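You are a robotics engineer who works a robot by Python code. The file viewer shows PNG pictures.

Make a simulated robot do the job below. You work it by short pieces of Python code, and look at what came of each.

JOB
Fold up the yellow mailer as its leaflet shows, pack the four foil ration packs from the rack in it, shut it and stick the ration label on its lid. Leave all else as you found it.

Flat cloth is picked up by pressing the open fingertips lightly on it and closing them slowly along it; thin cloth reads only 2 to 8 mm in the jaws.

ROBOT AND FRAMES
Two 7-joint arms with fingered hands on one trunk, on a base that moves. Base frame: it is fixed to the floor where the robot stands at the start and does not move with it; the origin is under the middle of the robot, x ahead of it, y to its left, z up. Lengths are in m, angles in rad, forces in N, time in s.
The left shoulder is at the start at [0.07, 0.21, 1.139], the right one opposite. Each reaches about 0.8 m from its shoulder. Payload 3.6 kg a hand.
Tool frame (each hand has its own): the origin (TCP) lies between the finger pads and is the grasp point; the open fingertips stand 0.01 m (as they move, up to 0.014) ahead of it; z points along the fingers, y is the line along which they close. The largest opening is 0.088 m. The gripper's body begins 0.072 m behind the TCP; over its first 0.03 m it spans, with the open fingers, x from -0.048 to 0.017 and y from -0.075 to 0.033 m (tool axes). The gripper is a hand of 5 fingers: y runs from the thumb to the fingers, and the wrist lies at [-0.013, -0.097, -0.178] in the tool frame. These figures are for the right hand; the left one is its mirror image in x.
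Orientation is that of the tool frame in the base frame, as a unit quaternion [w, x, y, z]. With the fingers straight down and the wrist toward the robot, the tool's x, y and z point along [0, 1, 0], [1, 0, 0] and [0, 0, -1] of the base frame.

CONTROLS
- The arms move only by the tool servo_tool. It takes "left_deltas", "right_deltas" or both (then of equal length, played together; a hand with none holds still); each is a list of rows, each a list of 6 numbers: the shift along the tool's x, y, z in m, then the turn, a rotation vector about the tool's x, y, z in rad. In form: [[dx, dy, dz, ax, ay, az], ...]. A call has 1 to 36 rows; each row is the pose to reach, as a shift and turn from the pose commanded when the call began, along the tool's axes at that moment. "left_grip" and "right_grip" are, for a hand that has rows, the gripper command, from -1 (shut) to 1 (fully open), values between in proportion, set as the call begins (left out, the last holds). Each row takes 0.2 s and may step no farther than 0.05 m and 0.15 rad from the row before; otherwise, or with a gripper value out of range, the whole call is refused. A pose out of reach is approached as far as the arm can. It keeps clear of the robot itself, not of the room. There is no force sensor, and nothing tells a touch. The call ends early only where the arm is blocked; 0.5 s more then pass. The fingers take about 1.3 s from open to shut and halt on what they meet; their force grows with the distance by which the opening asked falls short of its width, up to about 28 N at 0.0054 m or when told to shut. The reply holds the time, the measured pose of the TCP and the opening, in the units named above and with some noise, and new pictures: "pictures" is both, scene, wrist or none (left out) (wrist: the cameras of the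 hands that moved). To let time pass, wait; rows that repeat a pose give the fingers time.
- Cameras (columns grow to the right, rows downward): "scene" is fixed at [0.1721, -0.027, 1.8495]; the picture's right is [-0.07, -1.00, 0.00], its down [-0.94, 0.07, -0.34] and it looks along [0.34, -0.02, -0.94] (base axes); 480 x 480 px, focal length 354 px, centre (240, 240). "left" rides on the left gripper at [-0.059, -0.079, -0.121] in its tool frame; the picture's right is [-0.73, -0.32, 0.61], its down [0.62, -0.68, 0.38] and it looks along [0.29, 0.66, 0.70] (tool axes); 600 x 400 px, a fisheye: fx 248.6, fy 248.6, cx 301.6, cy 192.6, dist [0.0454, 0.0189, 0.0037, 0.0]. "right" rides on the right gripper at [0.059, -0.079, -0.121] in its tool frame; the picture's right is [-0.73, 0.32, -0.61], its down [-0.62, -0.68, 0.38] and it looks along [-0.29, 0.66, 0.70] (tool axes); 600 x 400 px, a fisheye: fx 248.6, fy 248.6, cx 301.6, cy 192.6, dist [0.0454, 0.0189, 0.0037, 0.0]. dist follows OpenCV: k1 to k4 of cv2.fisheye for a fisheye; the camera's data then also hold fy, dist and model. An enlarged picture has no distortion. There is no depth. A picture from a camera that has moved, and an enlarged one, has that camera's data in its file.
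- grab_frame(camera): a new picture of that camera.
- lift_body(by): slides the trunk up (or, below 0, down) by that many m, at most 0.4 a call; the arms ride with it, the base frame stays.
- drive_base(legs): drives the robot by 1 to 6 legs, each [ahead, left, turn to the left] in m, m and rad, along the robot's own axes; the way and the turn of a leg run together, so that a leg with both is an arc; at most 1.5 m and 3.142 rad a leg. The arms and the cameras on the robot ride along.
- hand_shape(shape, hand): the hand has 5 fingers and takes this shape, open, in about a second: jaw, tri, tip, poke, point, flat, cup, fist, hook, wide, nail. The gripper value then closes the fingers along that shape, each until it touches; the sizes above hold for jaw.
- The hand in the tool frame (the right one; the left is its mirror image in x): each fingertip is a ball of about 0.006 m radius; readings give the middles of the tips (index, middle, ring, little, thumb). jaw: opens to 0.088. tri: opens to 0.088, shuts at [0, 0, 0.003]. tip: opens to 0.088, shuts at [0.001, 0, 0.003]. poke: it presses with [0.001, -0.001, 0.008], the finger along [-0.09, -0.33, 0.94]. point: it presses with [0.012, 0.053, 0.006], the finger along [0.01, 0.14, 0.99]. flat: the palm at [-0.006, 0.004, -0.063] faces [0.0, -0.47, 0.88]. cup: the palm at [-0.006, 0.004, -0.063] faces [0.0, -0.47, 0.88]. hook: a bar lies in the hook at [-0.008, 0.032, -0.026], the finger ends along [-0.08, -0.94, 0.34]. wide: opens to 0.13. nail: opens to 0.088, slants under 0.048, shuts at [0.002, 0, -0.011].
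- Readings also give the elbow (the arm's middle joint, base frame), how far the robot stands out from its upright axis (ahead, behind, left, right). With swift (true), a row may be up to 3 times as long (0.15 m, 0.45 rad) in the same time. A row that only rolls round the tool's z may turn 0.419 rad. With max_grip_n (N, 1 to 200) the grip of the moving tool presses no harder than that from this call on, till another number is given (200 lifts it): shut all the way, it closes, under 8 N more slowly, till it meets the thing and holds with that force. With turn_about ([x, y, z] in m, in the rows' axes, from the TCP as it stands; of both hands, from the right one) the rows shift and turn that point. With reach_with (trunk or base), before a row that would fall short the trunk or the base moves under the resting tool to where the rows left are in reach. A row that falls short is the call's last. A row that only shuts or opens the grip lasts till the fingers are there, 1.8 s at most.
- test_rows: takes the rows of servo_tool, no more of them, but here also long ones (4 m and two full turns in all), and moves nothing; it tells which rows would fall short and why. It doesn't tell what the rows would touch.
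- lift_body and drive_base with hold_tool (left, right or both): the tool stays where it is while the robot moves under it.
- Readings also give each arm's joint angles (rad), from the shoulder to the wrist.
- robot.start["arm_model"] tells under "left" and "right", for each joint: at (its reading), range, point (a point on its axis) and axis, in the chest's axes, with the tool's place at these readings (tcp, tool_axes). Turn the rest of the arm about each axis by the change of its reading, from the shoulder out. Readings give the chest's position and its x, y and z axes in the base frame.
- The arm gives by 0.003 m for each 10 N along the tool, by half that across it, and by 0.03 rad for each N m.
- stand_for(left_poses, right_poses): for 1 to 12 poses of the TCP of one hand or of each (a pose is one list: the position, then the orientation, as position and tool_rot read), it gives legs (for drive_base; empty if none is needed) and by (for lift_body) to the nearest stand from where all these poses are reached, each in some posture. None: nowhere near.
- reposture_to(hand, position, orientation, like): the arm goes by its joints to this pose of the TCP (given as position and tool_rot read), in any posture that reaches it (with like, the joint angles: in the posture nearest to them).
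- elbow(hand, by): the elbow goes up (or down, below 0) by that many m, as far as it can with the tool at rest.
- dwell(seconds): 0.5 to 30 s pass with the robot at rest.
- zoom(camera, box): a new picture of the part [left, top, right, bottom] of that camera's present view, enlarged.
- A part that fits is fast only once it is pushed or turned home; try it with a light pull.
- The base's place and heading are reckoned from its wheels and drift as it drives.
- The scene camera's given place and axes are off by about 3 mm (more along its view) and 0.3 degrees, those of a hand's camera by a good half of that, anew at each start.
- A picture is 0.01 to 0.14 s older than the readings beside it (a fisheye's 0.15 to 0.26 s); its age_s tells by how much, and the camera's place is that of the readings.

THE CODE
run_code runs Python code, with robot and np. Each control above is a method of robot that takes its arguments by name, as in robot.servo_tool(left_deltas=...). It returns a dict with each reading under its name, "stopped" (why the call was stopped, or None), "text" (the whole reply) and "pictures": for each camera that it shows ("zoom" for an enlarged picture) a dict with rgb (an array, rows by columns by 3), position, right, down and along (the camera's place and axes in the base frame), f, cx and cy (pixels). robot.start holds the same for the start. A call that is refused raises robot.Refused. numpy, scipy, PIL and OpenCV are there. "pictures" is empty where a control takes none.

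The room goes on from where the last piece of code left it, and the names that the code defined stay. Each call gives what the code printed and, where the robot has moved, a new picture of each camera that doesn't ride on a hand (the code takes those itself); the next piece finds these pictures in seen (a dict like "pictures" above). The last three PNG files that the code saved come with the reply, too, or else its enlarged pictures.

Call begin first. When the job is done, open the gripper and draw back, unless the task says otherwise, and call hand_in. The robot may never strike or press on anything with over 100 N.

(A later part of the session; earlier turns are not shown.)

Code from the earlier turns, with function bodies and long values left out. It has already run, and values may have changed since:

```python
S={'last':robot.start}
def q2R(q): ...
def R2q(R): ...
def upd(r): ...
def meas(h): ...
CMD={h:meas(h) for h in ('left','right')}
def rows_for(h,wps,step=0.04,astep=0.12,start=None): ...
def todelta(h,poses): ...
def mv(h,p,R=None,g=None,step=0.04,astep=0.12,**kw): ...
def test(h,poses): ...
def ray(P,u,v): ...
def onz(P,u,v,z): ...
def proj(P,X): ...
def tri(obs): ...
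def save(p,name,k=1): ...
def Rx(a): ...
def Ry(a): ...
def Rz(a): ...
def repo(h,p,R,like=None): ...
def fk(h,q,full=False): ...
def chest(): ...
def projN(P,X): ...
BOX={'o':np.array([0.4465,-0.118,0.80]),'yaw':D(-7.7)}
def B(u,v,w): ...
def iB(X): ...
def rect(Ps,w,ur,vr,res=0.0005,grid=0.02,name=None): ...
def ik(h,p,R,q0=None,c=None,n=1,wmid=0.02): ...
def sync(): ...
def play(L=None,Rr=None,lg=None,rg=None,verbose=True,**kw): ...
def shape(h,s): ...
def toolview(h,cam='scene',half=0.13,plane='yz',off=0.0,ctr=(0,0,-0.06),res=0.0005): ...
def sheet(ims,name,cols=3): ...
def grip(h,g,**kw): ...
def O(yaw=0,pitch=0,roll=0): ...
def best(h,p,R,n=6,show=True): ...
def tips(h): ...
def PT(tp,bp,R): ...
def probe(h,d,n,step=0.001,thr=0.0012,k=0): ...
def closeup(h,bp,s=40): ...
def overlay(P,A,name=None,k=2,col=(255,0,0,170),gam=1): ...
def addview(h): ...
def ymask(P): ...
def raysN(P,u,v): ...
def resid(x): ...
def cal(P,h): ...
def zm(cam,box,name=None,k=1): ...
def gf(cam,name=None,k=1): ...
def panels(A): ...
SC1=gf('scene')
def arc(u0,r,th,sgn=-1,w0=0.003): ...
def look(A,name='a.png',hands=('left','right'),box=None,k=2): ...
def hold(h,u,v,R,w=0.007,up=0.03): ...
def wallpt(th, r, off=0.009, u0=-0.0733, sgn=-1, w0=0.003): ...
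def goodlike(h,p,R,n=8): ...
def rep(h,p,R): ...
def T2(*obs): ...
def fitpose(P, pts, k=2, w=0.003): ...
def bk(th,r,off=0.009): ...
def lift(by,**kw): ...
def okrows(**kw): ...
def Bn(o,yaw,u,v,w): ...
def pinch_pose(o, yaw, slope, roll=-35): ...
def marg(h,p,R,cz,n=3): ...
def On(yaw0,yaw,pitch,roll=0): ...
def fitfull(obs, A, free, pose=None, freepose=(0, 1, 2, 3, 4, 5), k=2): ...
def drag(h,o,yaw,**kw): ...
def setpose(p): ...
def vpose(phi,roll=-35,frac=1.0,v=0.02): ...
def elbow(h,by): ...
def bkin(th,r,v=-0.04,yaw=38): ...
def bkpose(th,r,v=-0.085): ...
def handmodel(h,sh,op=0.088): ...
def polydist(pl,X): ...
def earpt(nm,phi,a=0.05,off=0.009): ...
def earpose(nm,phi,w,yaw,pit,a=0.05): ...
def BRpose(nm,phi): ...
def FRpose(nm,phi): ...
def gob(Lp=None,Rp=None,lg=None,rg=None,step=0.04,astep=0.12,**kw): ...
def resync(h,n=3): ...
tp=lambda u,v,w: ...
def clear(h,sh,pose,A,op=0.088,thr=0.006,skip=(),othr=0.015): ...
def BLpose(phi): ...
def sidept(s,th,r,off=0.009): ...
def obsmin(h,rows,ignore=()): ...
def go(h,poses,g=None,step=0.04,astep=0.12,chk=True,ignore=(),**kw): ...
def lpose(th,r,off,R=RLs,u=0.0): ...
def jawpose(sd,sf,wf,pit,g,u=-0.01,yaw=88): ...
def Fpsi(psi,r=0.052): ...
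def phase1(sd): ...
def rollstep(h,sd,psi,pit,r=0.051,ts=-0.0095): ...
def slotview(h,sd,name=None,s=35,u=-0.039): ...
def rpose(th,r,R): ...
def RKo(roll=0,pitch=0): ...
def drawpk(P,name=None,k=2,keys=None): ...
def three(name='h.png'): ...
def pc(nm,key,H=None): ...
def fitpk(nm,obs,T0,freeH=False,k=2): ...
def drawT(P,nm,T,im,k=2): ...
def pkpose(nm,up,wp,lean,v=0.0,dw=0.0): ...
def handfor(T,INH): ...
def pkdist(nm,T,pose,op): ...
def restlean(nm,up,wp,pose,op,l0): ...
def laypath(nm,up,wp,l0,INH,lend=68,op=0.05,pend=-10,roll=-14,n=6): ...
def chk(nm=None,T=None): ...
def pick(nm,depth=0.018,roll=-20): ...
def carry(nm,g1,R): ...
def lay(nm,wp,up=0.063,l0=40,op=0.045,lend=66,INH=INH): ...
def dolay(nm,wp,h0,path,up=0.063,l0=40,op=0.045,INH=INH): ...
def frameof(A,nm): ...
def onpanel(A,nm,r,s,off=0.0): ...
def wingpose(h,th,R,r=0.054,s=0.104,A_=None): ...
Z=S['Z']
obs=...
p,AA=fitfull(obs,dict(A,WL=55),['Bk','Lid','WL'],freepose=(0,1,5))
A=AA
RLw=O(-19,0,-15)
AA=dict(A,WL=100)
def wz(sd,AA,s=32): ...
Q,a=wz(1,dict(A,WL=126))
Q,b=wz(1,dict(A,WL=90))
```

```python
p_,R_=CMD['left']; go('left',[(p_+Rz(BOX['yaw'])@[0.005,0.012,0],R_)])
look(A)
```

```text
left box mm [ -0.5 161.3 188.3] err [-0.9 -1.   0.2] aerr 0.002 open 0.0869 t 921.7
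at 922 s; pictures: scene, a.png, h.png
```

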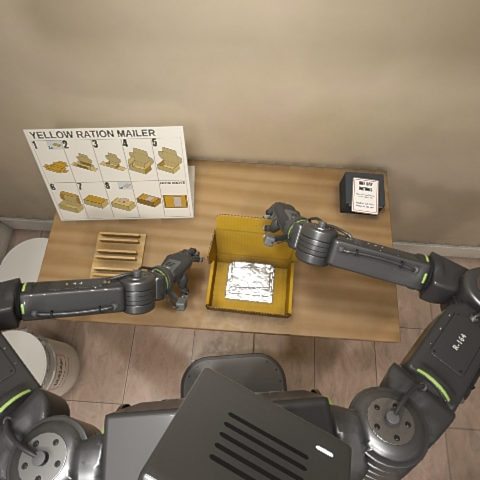

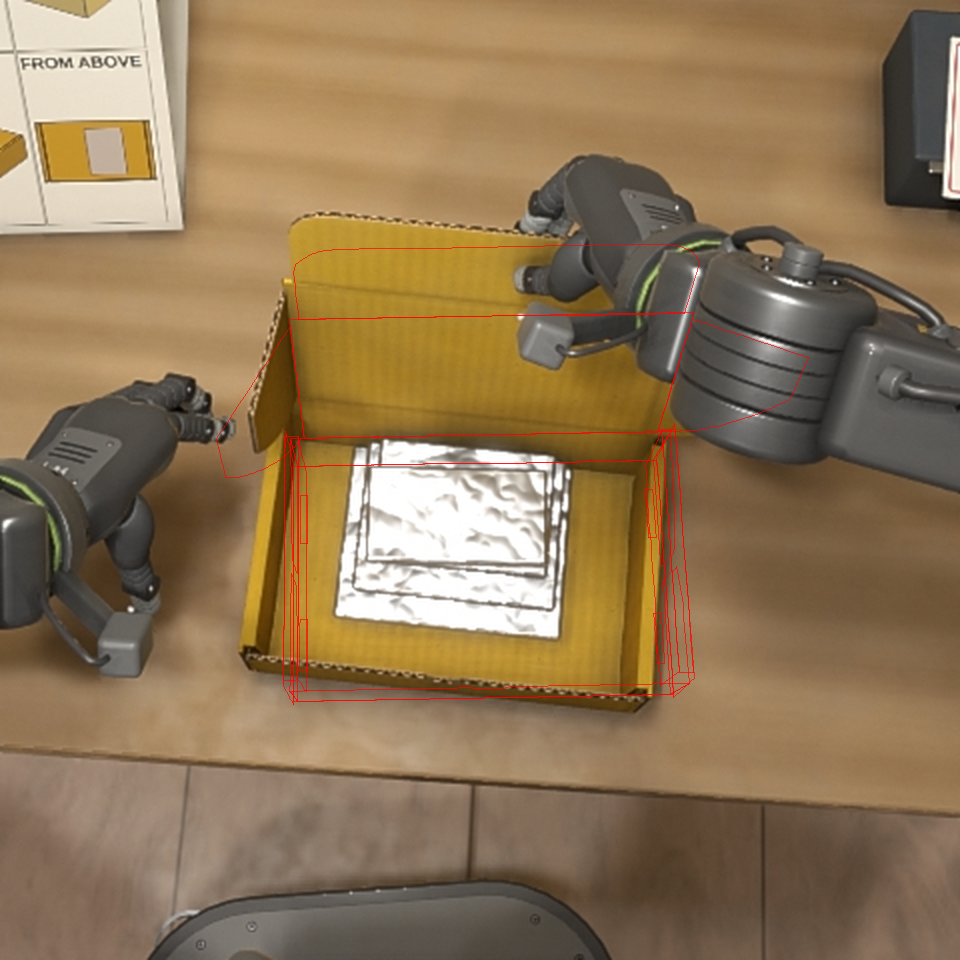

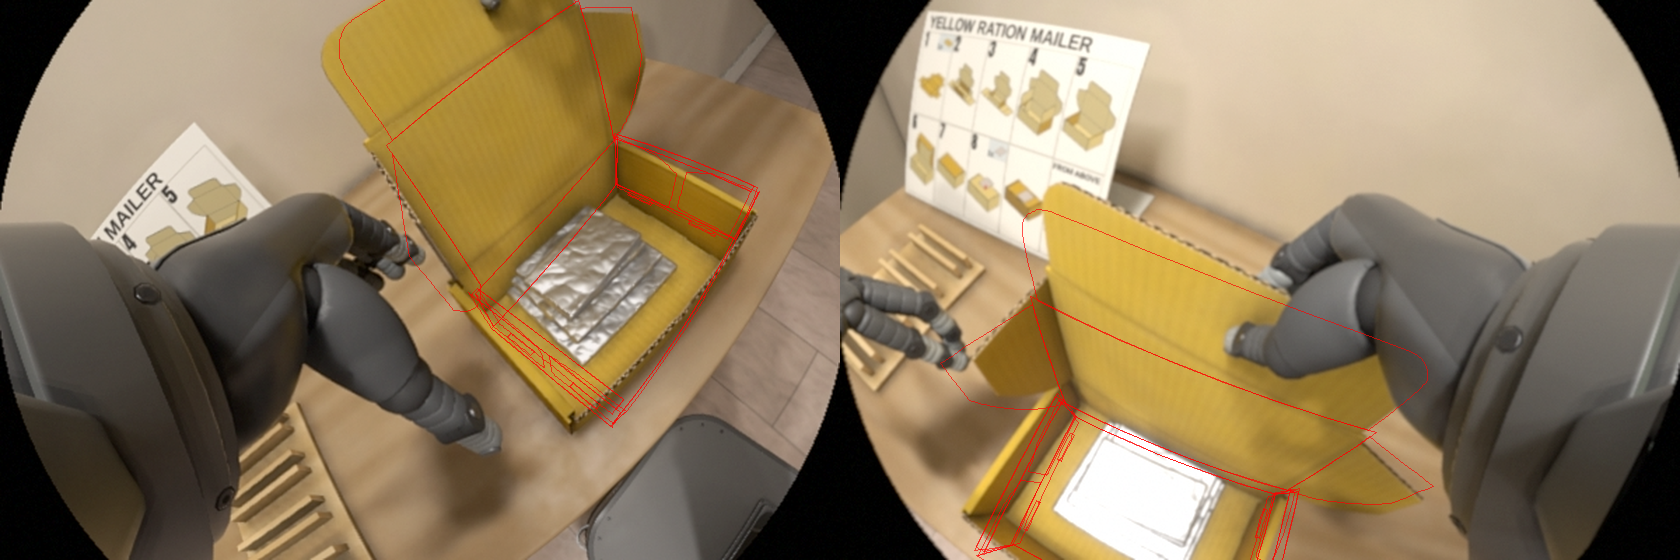

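```python
def mkobs(Zs=(),Ls=(),Rs=()):
    return [(S['Z'],n,i,c,r) for n,i,c,r in Zs]+[(S['left'],n,i,c*2/1.4,r*2/1.4) for n,i,c,r in Ls]+[(S['right'],n,i,(c-840)*2/1.4,r*2/1.4) for n,i,c,r in Rs]
def refit(obs,free,fp=(0,1,5),show=True,**init):
    global A
    p,AA=fitfull(obs,dict(A,**init),free,freepose=fp); setpose(p); A=AA
    if show: overlay(S['Z'],A,'a.png',k=2); sheet([overlay(S[h],A,k=1.4,gam=0.8) for h in ('left','right')],'h.png',2)
refit(mkobs([('F',7,247,658),('F',1,646,702),('Lid',2,286,281),('WL',7,251,414),('WL',6,256,450),('SR',2,662,441)],[('Lid',2,367,141),('F',1,752,215),('Lid',1,583,3)],[('WL',7,975,362),('WL',6,1003,398),('Lid',2,1048,268)]),['Bk','Lid','WL'],WL=80)
print(tips('right')[[0,1,2,4]])
```

```text
pose [ 4.4 15.4  0. ] [ 0.   0.  -7.3] {'Bk': 81.4, 'Lid': 4.1, 'WL': 81.0} res [0.3 0.9 0.9 1.1 1.1 1.2 0.6 6.2 1.5 0.5 3.  0.7]
BOX [ 0.3878 -0.0764  0.8   ] -10.335652896613006
[[ 0.1079 -0.014   0.2581]
 [ 0.1069 -0.0267  0.2523]
 [ 0.1064 -0.0416  0.2491]
 [ 0.0971 -0.0192  0.2561]]
at 922 s; pictures: a.png, h.png
```

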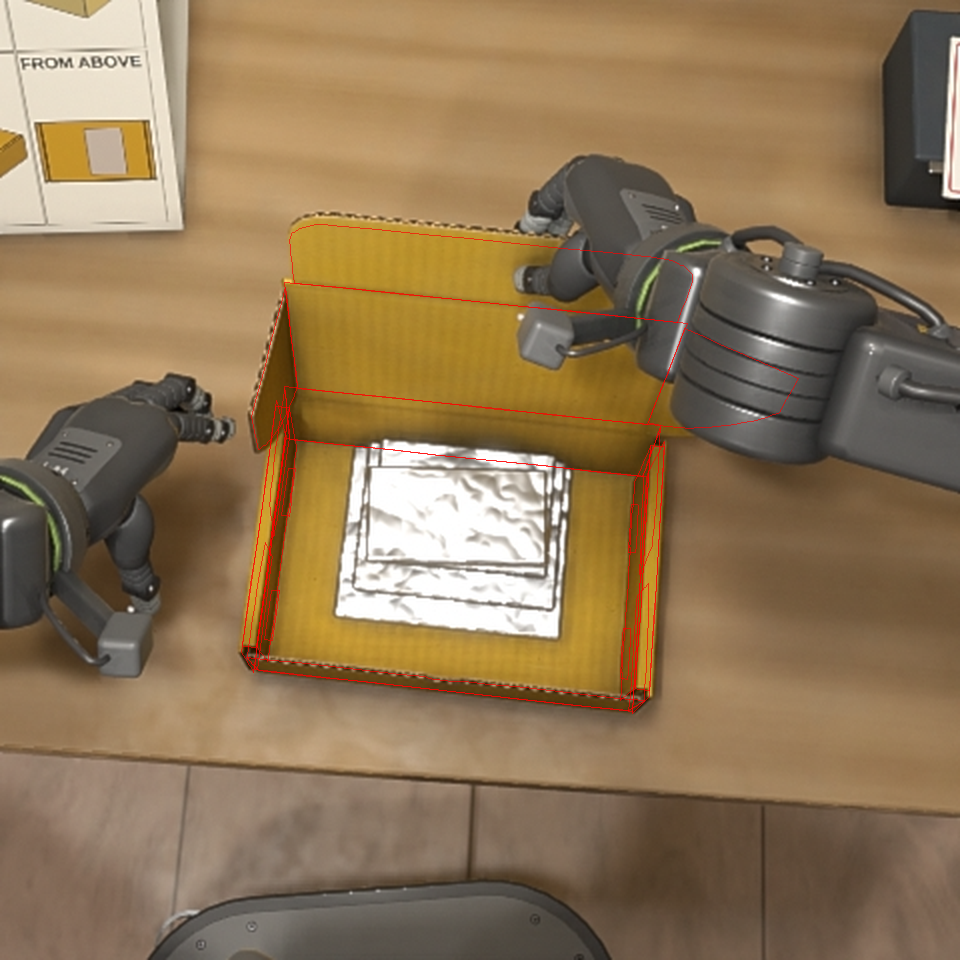

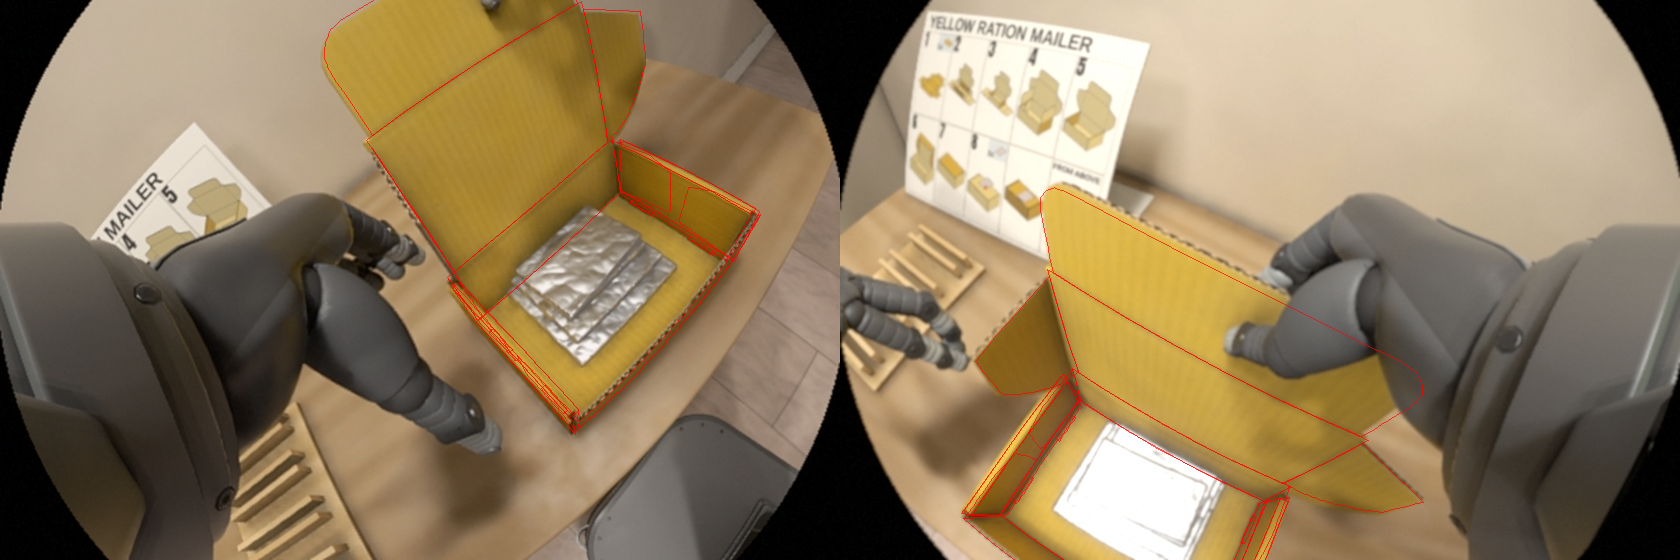

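```python
A.update(Bk=87,Lid=-4.4,T=-2)
RLw=O(-15,0,-15)
go('left',[wingpose('left',70,RLw,r=0.047)[0]],step=0.02)
go('left',[wingpose('left',th,RLw,r=0.048)[0] for th in (80,90,100,108,114,120,126)],step=0.01)
print(tips('left')[:2])
Q,a=wz(1,dict(A,WL=126)); a.save('s.png'); S['right']=gf('right'); overlay(S['right'],dict(A,WL=126),'h.png',k=2)
```

```text
left box mm [  3.2 143.5 186.2] err [-0.1 -1.9 -0.6] aerr 0.004 open 0.0869 t 923.4
left box mm [  0.5 101.1 187.5] err [-1.3  1.   0.5] aerr 0.007 open 0.0869 t 925.3
[[0.0457 0.083  0.1861]
 [0.0502 0.097  0.1818]]
at 925 s; pictures: scene, s.png, h.png
```

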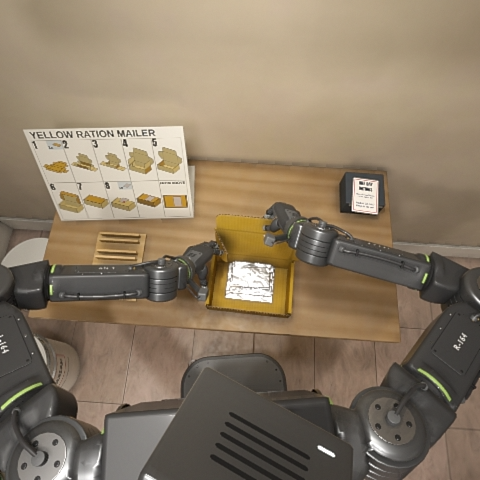

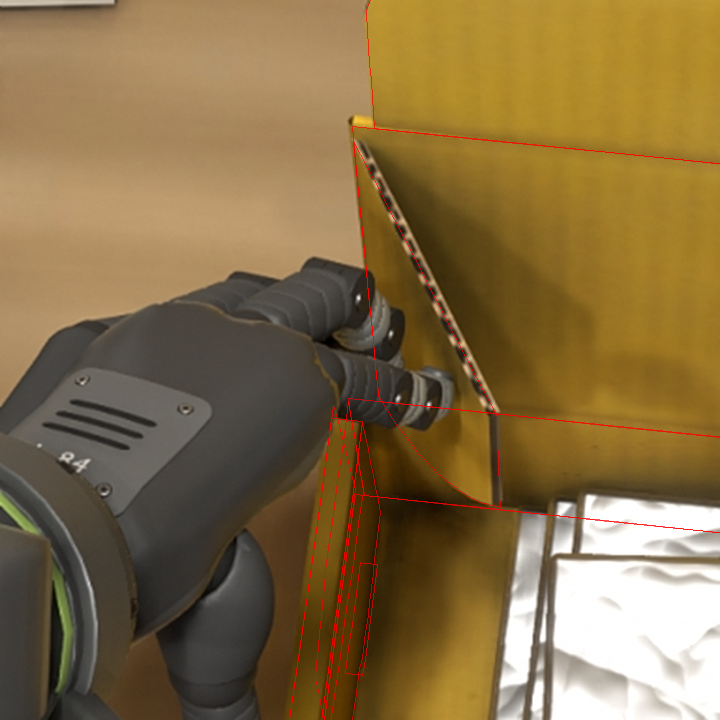

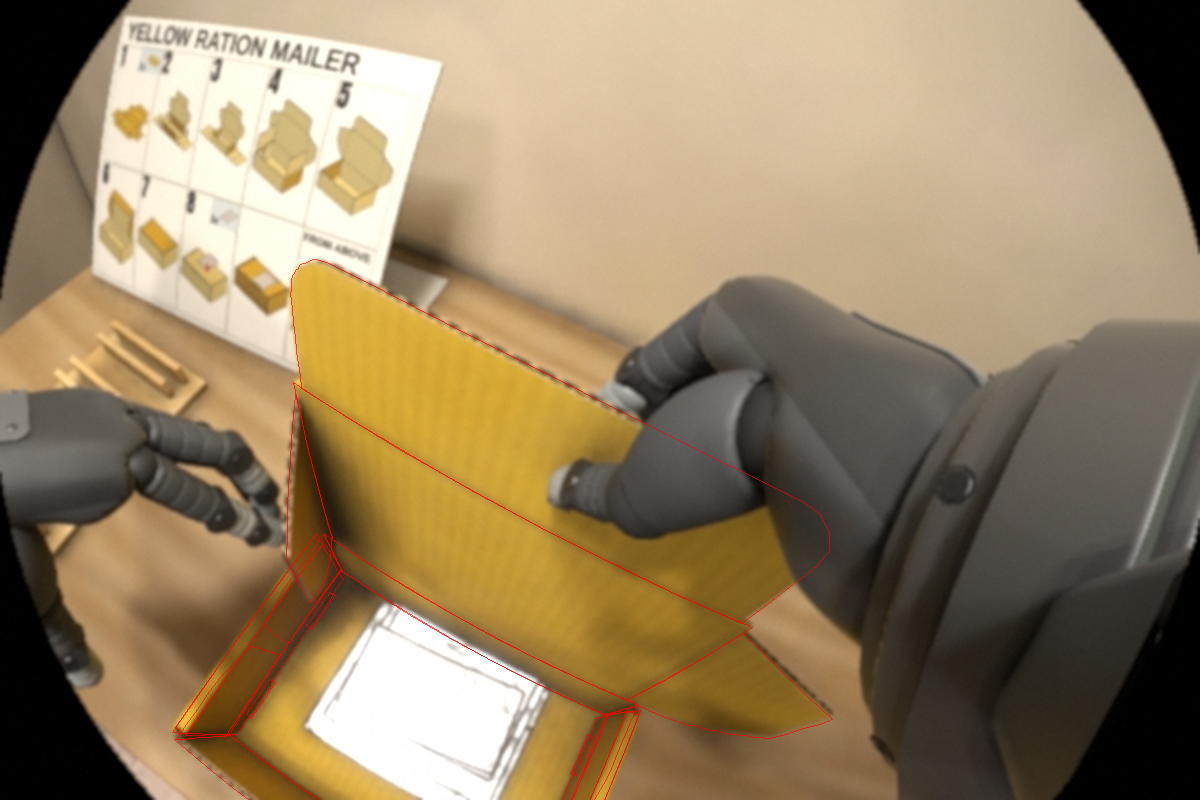

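```python
go('left',[wingpose('left',129,RLw,r=0.048)[0]],step=0.01)
upd(robot.dwell(seconds=3))
Q,a=wz(1,dict(A,WL=128))
go('left',[wingpose('left',th,RLw,r=0.048)[0] for th in (115,100,85,70)],step=0.01)
upd(robot.dwell(seconds=1))
Q,b=wz(1,dict(A,WL=92))
sheet([a,b],'s.png',2)
```

```text
left box mm [  1.   97.3 187.6] err [-2.  -0.7  0.8] aerr 0.008 open 0.0875 t 926.2
left box mm [ -0.1 143.2 187.9] err [-2.5 -2.5  1. ] aerr 0.005 open 0.0875 t 931.2
at 932 s; pictures: scene, s.png
```

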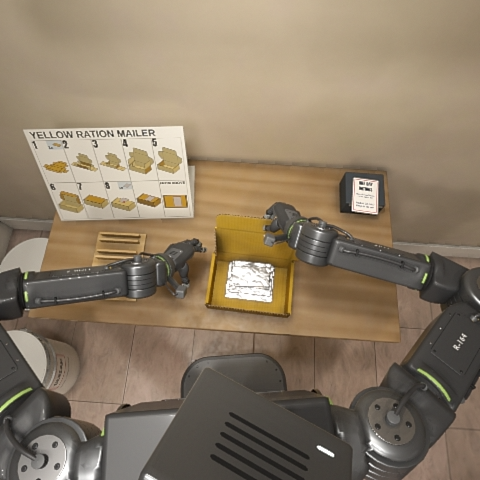

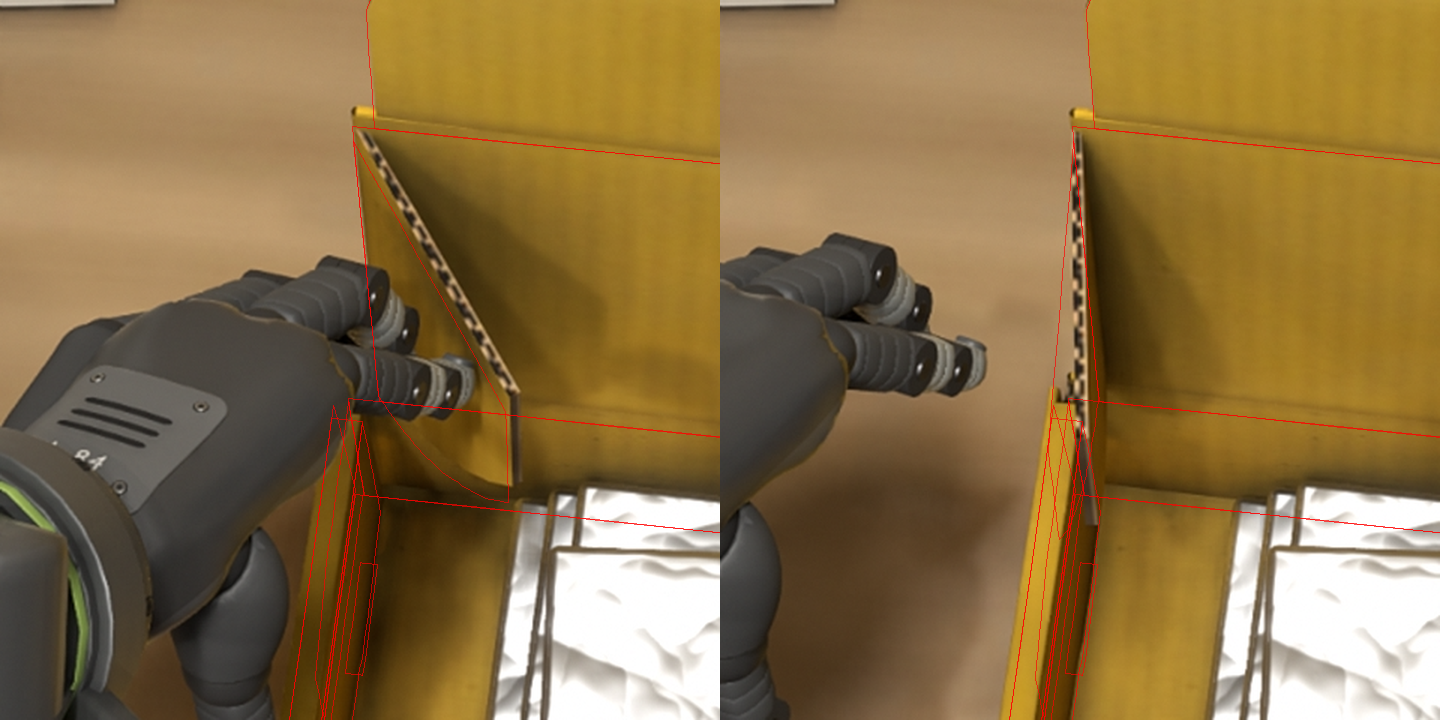

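```python
A['WL']=95.5
grip('right',-0.3,max_grip_n=200)
p_,R_=CMD['right']; q=iB(p_)
RRw=O(15,0,15); ps,_=wingpose('right',-6,RRw,r=0.050); q2=iB(ps[0])
go('right',[(B(q[0],q[1],0.33),R_),(B(q2[0],q2[1],0.31),RRw)],step=0.025)
go('right',[(B(q2[0],q2[1],0.25),RRw)],g=1)
p_,R_=CMD['left']; q=iB(p_)
LH=O(0,0,-25); hp=onpanel(A,'T',0.038,-0.02)+[0.003,0,0]
go('left',[(B(q[0],q[1]+0.015,0.33),R_),(B(0.07,0.10,0.34),LH),(B(hp[0],hp[1],0.33),LH)],g=-0.3)
print(S['last']['left_joint angles'],S['last']['right_joint angles'])
look(A)
```

```text
right box mm [102.1 -20.1 259.9] err [ 1.2 -0.7  0.3] aerr 0.003 open 0.0295 t 933.8
right box mm [  56.4 -170.9  308.6] err [-0.8  0.3 -1.4] aerr 0.004 open 0.0296 t 936.3
right box mm [  56.2 -170.8  251.4] err [-1.   0.5  1.4] aerr 0.004 open 0.0822 t 937.3
left box mm [103.5 -19.2 328.7] err [-1.6  0.8 -1.3] aerr 0.005 open 0.0317 t 940.3
[1.635, 0.314, -1.744, 1.873, 0.899, -0.969, 1.791] [0.993, 1.504, -1.365, 2.335, 0.86, -0.74, 1.098]
at 943 s; pictures: scene, a.png, h.png
```

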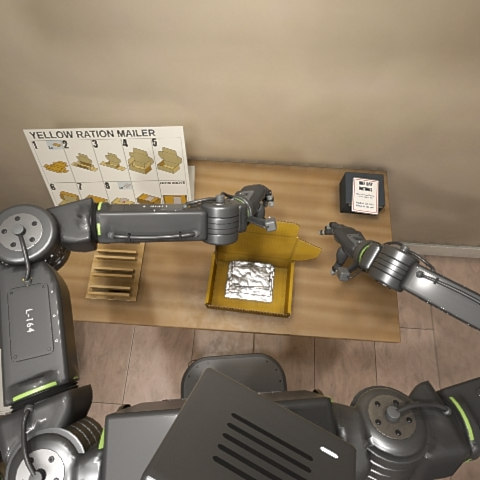

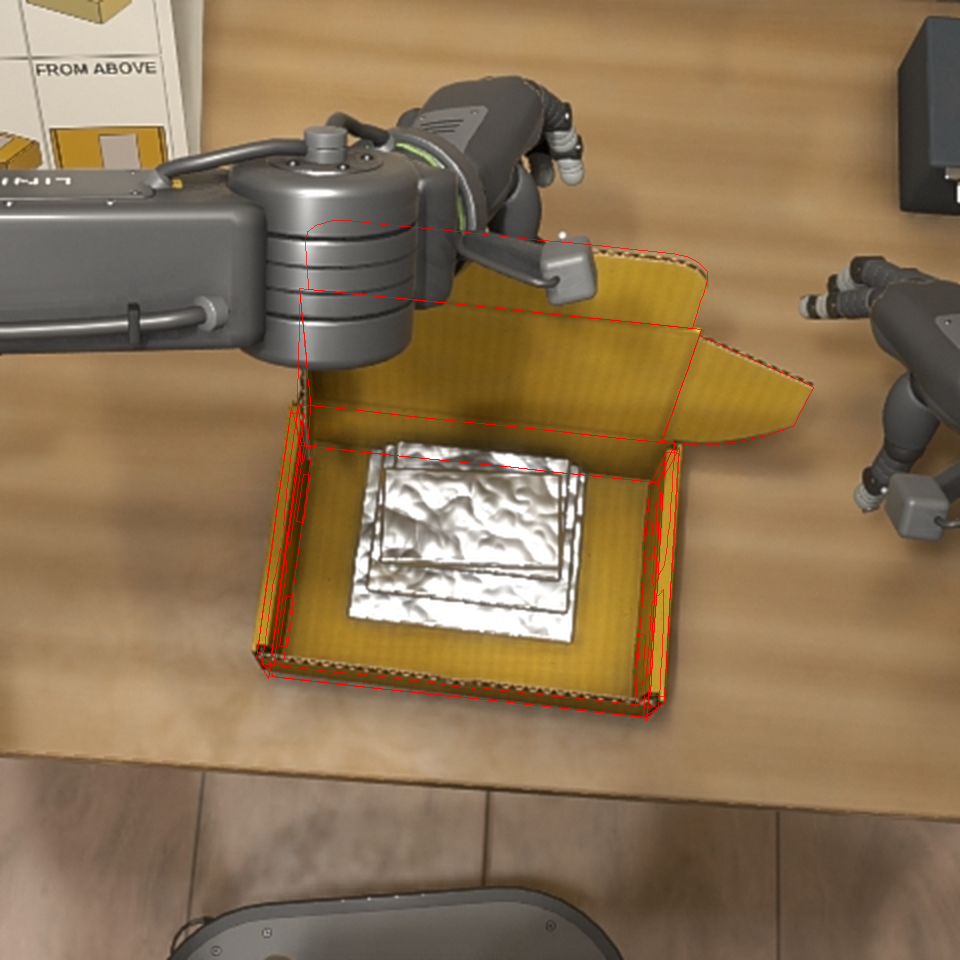

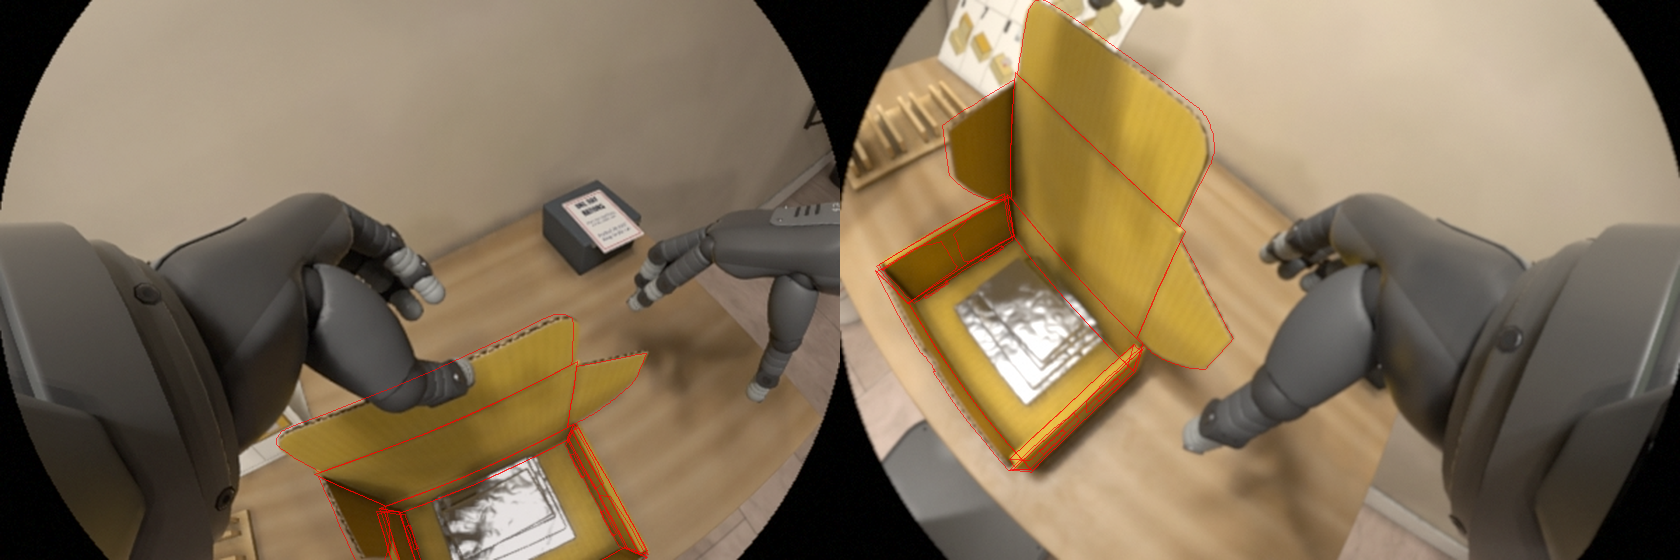

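```python
lift(0.05,hold_tool='both')
print(okrows(right=rows_for('right',[ps]+[wingpose('right',th,RRw,r=0.05)[0] for th in range(0,130,10)],0.04,0.12)))
hp=onpanel(A,'T',0.038,-0.025)+[0.001,0,0]
go('left',[(B(*hp),LH)],step=0.015)
r=grip('left',-1,max_grip_n=20); print(tips('left')[[0,1,2,4]])
go('right',[ps],step=0.02)
go('right',[wingpose('right',th,RRw,r=0.052)[0] for th in range(7,71,7)],step=0.01)
look(dict(A,WR=70))
```

```text
[0.0025, -0.0018, 1.3647] None [array([-0.6, -0.7, -2.7]), array([-0.4,  0.8, -0.1])]
True
left box mm [102.4 -24.6 259.5] err [-0.6  0.4  1. ] aerr 0.005 open 0.0317 t 949.8
left box mm [102.  -24.2 259.1] err [-1.   0.8  0.6] aerr 0.004 open 0.0 t 952.5
[[ 0.1036 -0.0297  0.2586]
 [ 0.1036 -0.0155  0.2525]
 [ 0.1026 -0.0038  0.2486]
 [ 0.0934 -0.0251  0.2578]]
right box mm [  57.1 -171.9  180.4] err [-0.1 -0.7  0.6] aerr 0.005 open 0.0819 t 955.3
right box mm [  -1.4 -147.9  187.6] err [-0.2 -0.8  0.2] aerr 0.007 open 0.0818 t 958.8
at 961 s; pictures: scene, a.png, h.png
```

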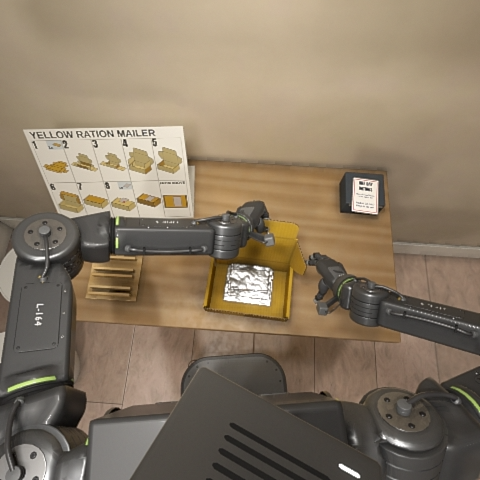

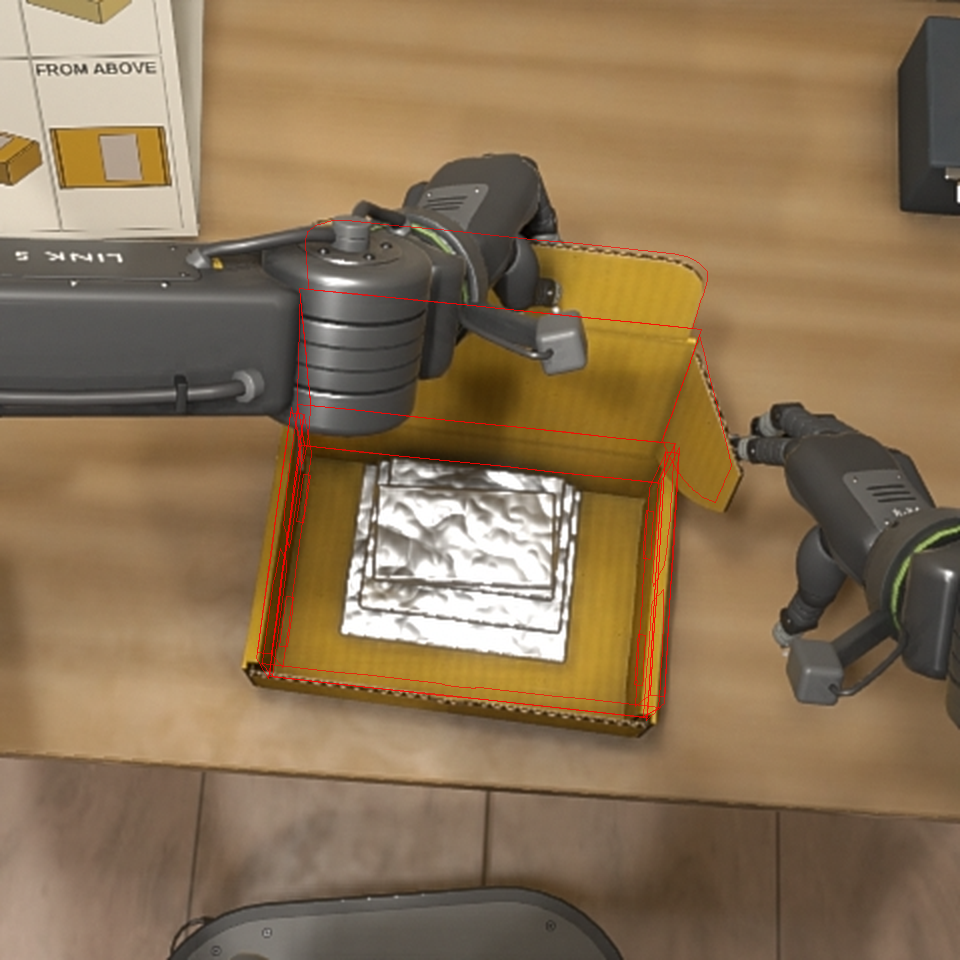

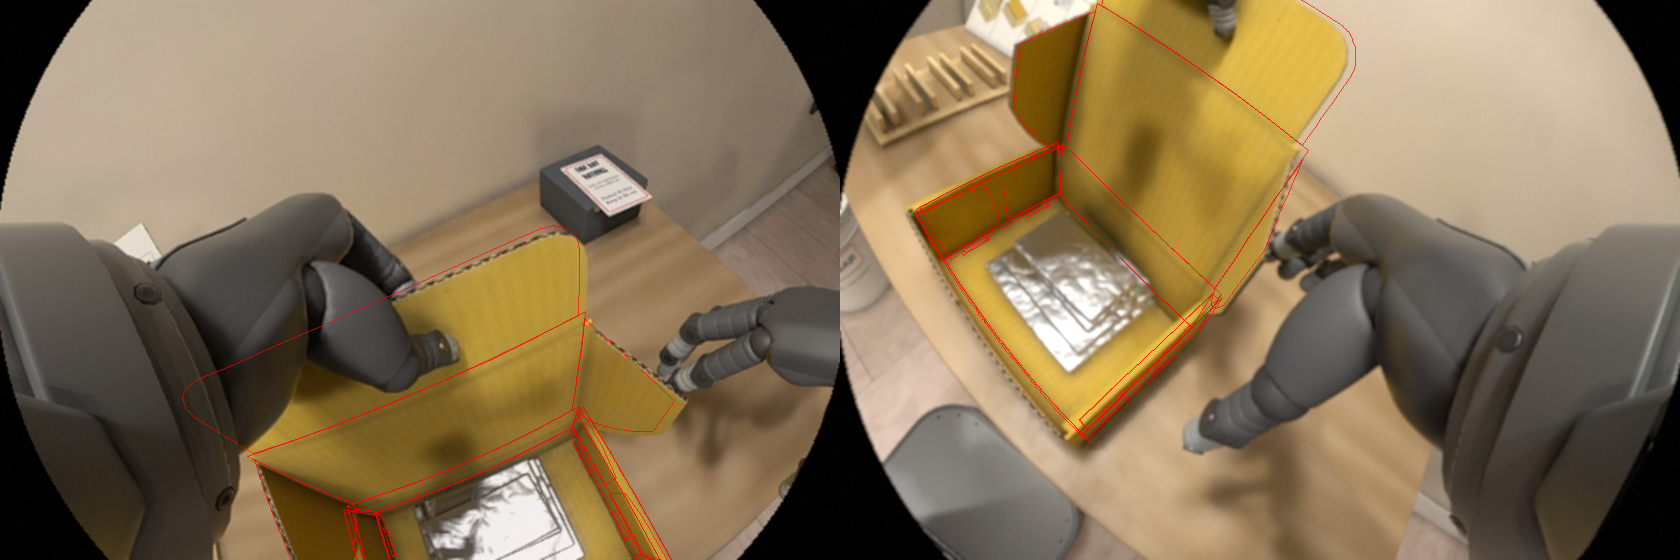

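```python
refit(mkobs([('F',7,250,670),('F',1,648,724),('Lid',1,696,340),('WR',7,742,473),('WR',6,726,510),('SR',2,672,457),('Bk',1,662,456)],[('Lid',1,589,321),('WR',7,686,400),('WR',6,665,432),('Bk',1,580,418)],[('F',7,912,209),('Lid',1,1299,149),('F',1,1072,438)]),['Bk','Lid','WR'],WR=62,show=False)
print(tips('right')[:2])
go('right',[wingpose('right',th,RRw,r=0.049)[0] for th in (72,80,88,96,104,110,116)],step=0.01)
Q,a=wz(-1,dict(A,WR=116)); a.save('s.png'); S['left']=gf('left'); overlay(S['left'],dict(A,WR=116),'h.png',k=2)
```

```text
pose [-4.9  4.5  0. ] [ 0.   0.  -0.8] {'Bk': 88.9, 'Lid': -7.2, 'WR': 60.4} res [0.9 3.  0.7 0.7 0.2 0.6 3.4 1.8 0.3 2.1 1.2 2.8 1.2 5.8]
BOX [ 0.3837 -0.0711  0.8   ] -11.159124125478472
[[ 0.0506 -0.1336  0.1874]
 [ 0.0559 -0.1466  0.1818]]
right box mm [  -3.  -109.2  189.4] err [-0.2 -1.   1.3] aerr 0.009 open 0.0819 t 965.8
at 968 s; pictures: scene, s.png, h.png
```

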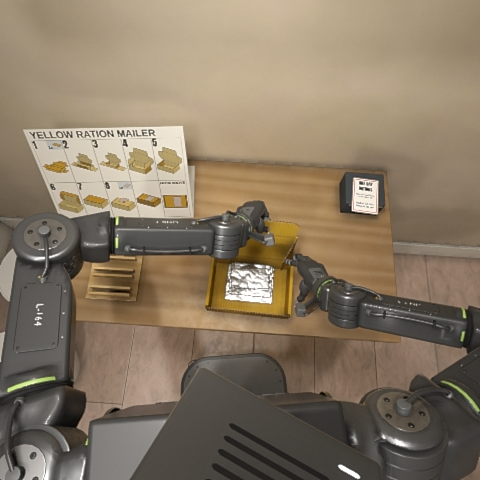

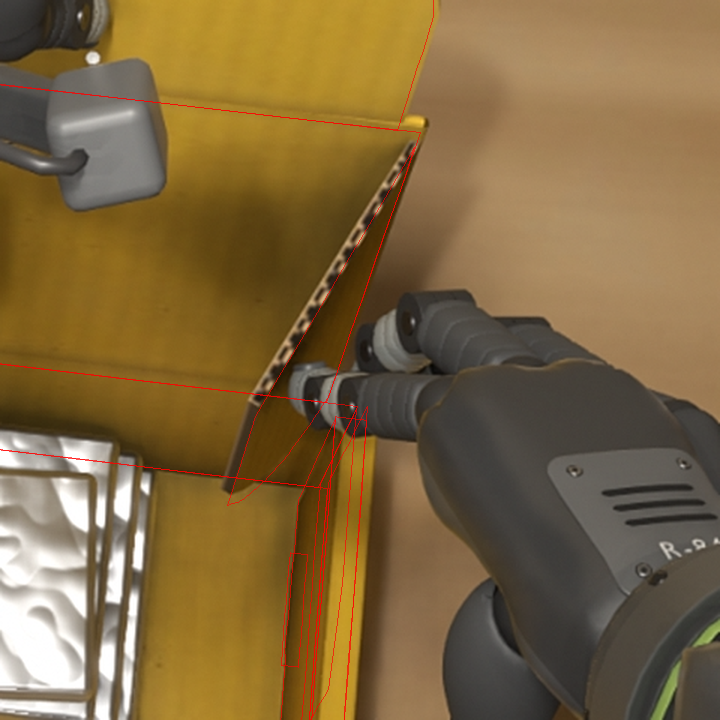

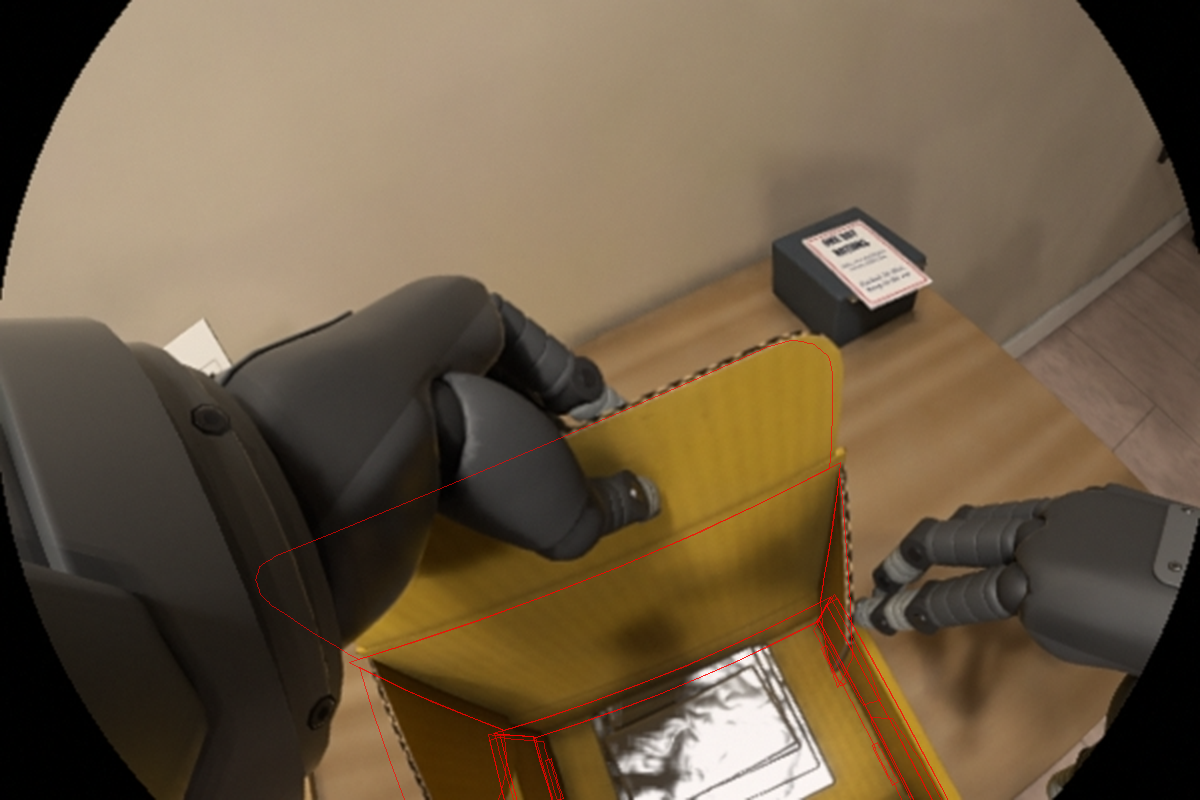

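```python
go('right',[wingpose('right',th,RRw,r=0.049)[0] for th in (121,126)],step=0.01)
upd(robot.dwell(seconds=2))
Q,a=wz(-1,dict(A,WR=126))
go('right',[wingpose('right',th,RRw,r=0.049)[0] for th in (115,100,85,68)],step=0.01)
Q,b=wz(-1,dict(A,WR=92))
sheet([a,b],'s.png',2)
look(dict(A,WR=92))
```

```text
right box mm [  -1.3 -101.7  188.9] err [-1.8 -1.5  1.3] aerr 0.007 open 0.0819 t 971.2
right box mm [   1.9 -148.5  188.8] err [-0.  -0.2  1.4] aerr 0.003 open 0.0817 t 977.0
at 981 s; pictures: scene, s.png, a.png, h.png
```

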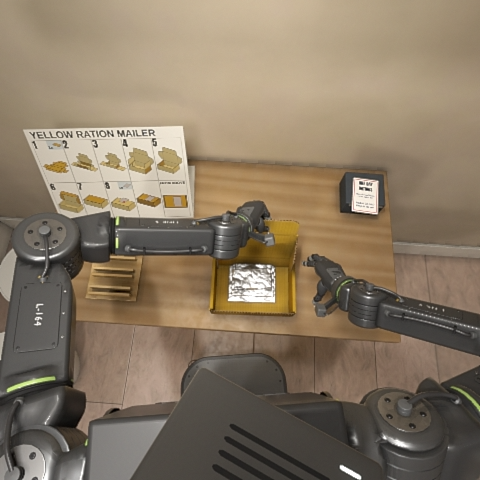

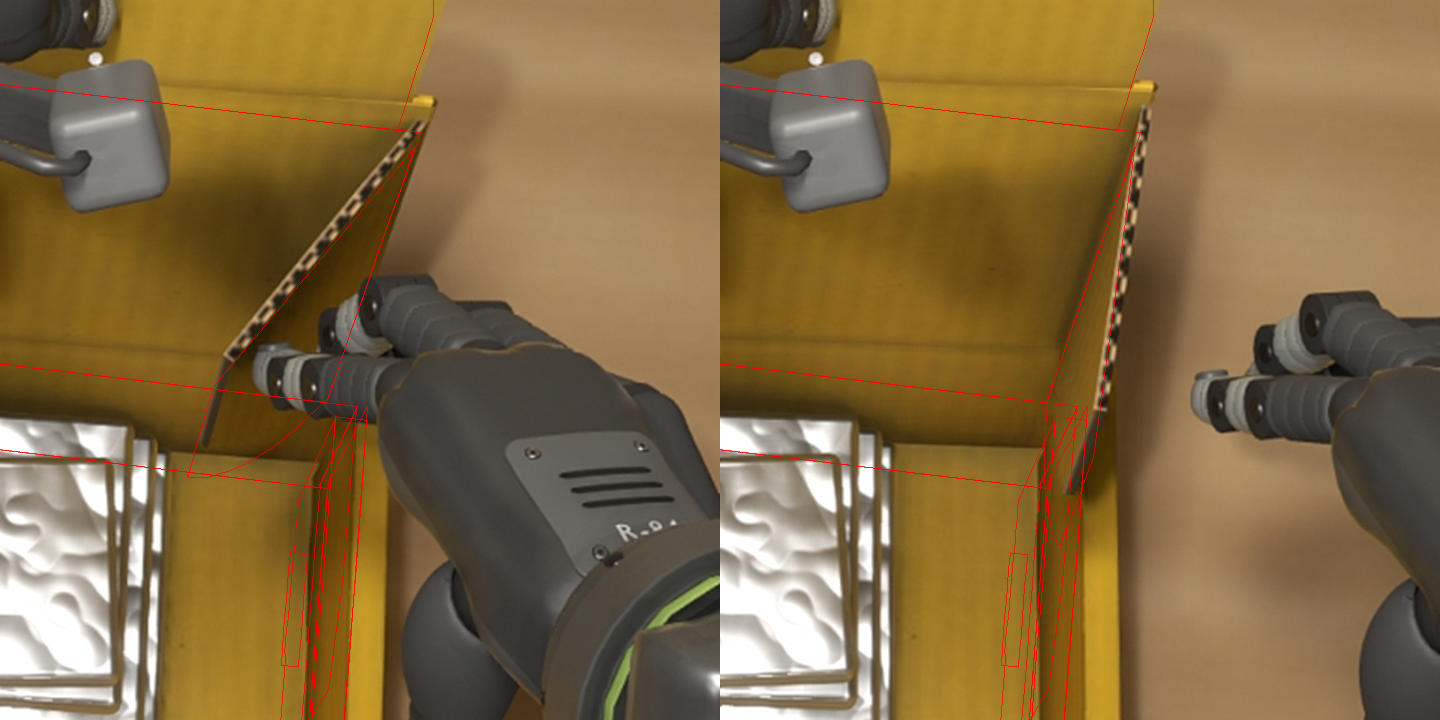

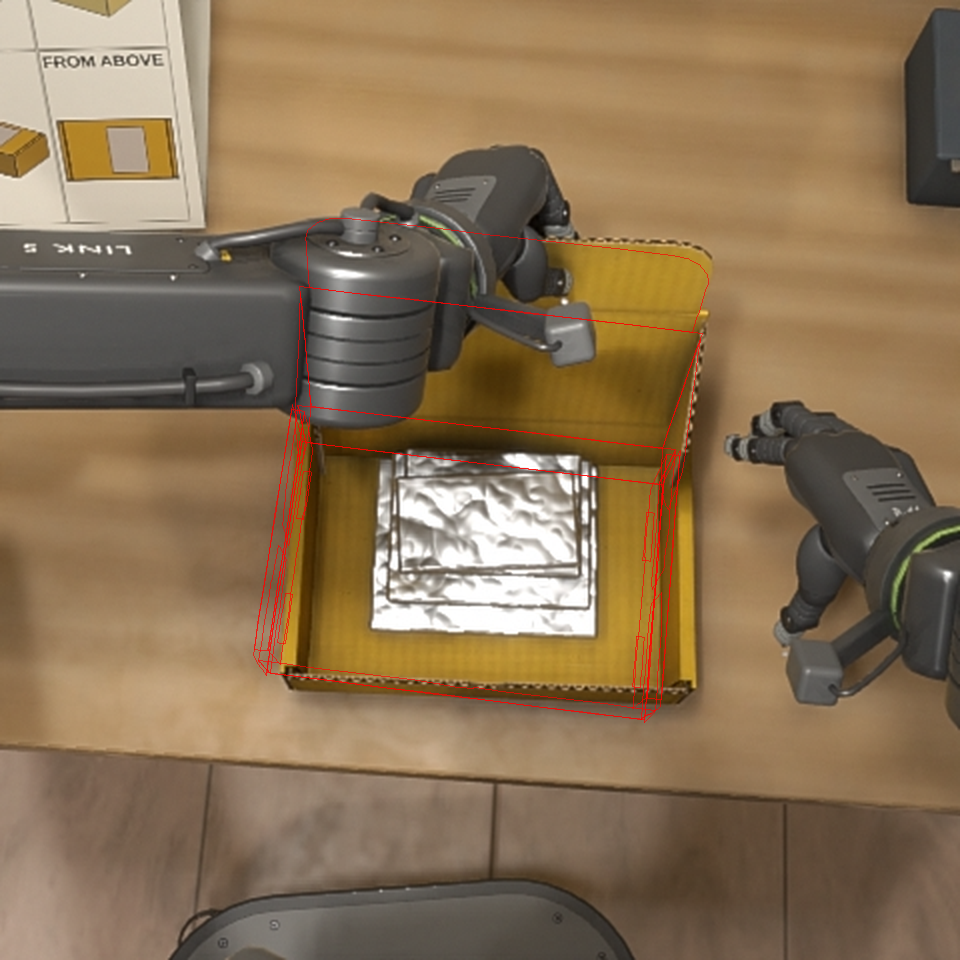

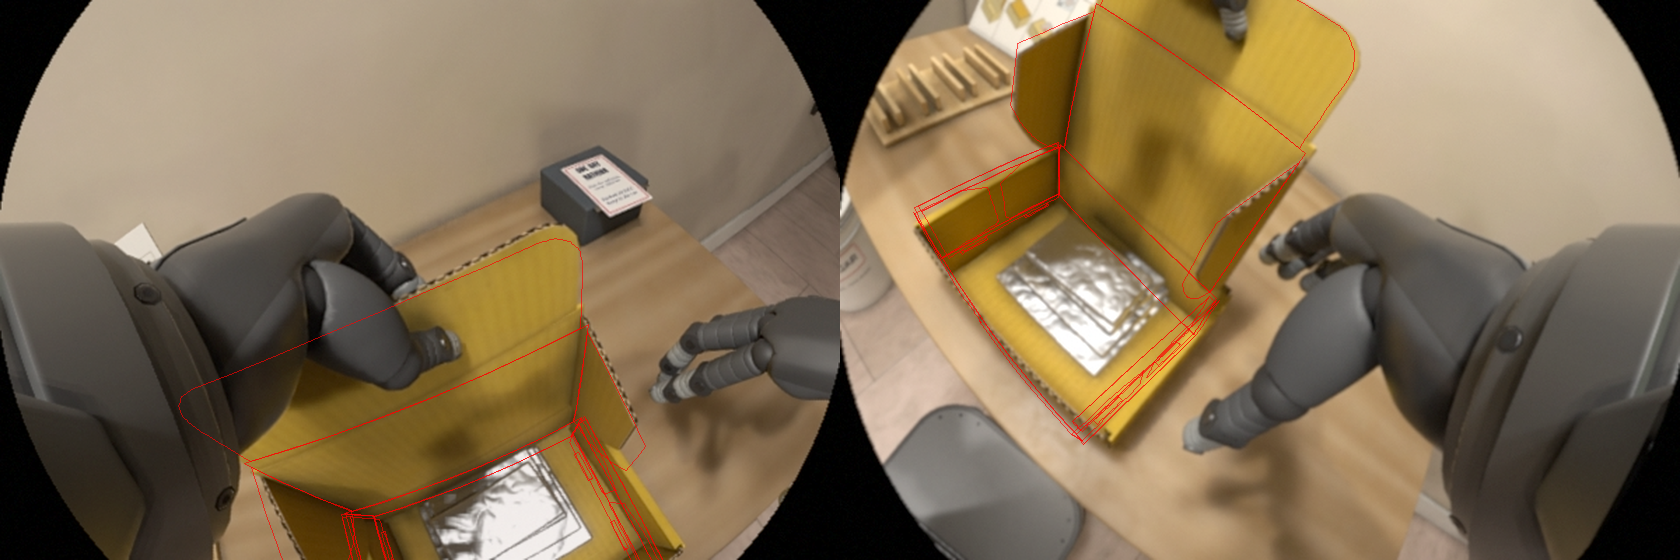

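```python
refit(mkobs([('F',7,287,677),('F',1,688,689),('Lid',1,707,313),('WR',7,686,449),('WR',6,674,485),('SR',2,691,442),('Bk',1,679,436),('WL',6,322,472)],[('Lid',1,584,306),('WR',7,635,421),('WR',6,619,456),('Lid',2,243,455)],[('F',7,918,232),('Lid',1,1313,147),('F',1,1108,440),('WR',7,1227,215),('WL',7,1019,47),('WL',6,1013,112)]),['Bk','Lid','WR','WL','F'],WR=95)
print(tips('left')[[0,1,2,4]])
```

```text
pose [ -3.3 -11.3   0. ] [0.  0.  4.6] {'Bk': 85.1, 'Lid': -4.6, 'WR': 98.5, 'WL': 97.7, 'F': 92.5} res [ 1.9  0.7  1.2  0.2  1.9  1.   3.   1.5  3.3  3.3  1.8 11.4  3.3  4.6
  2.8  4.8  2.1  1.4]
BOX [ 0.3782 -0.0816  0.8   ] -6.533254381580303
[[ 0.1109 -0.0293  0.2579]
 [ 0.1119 -0.0184  0.2537]
 [ 0.1109 -0.0023  0.2493]
 [ 0.1009 -0.0244  0.2584]]
at 981 s; pictures: a.png, h.png
```

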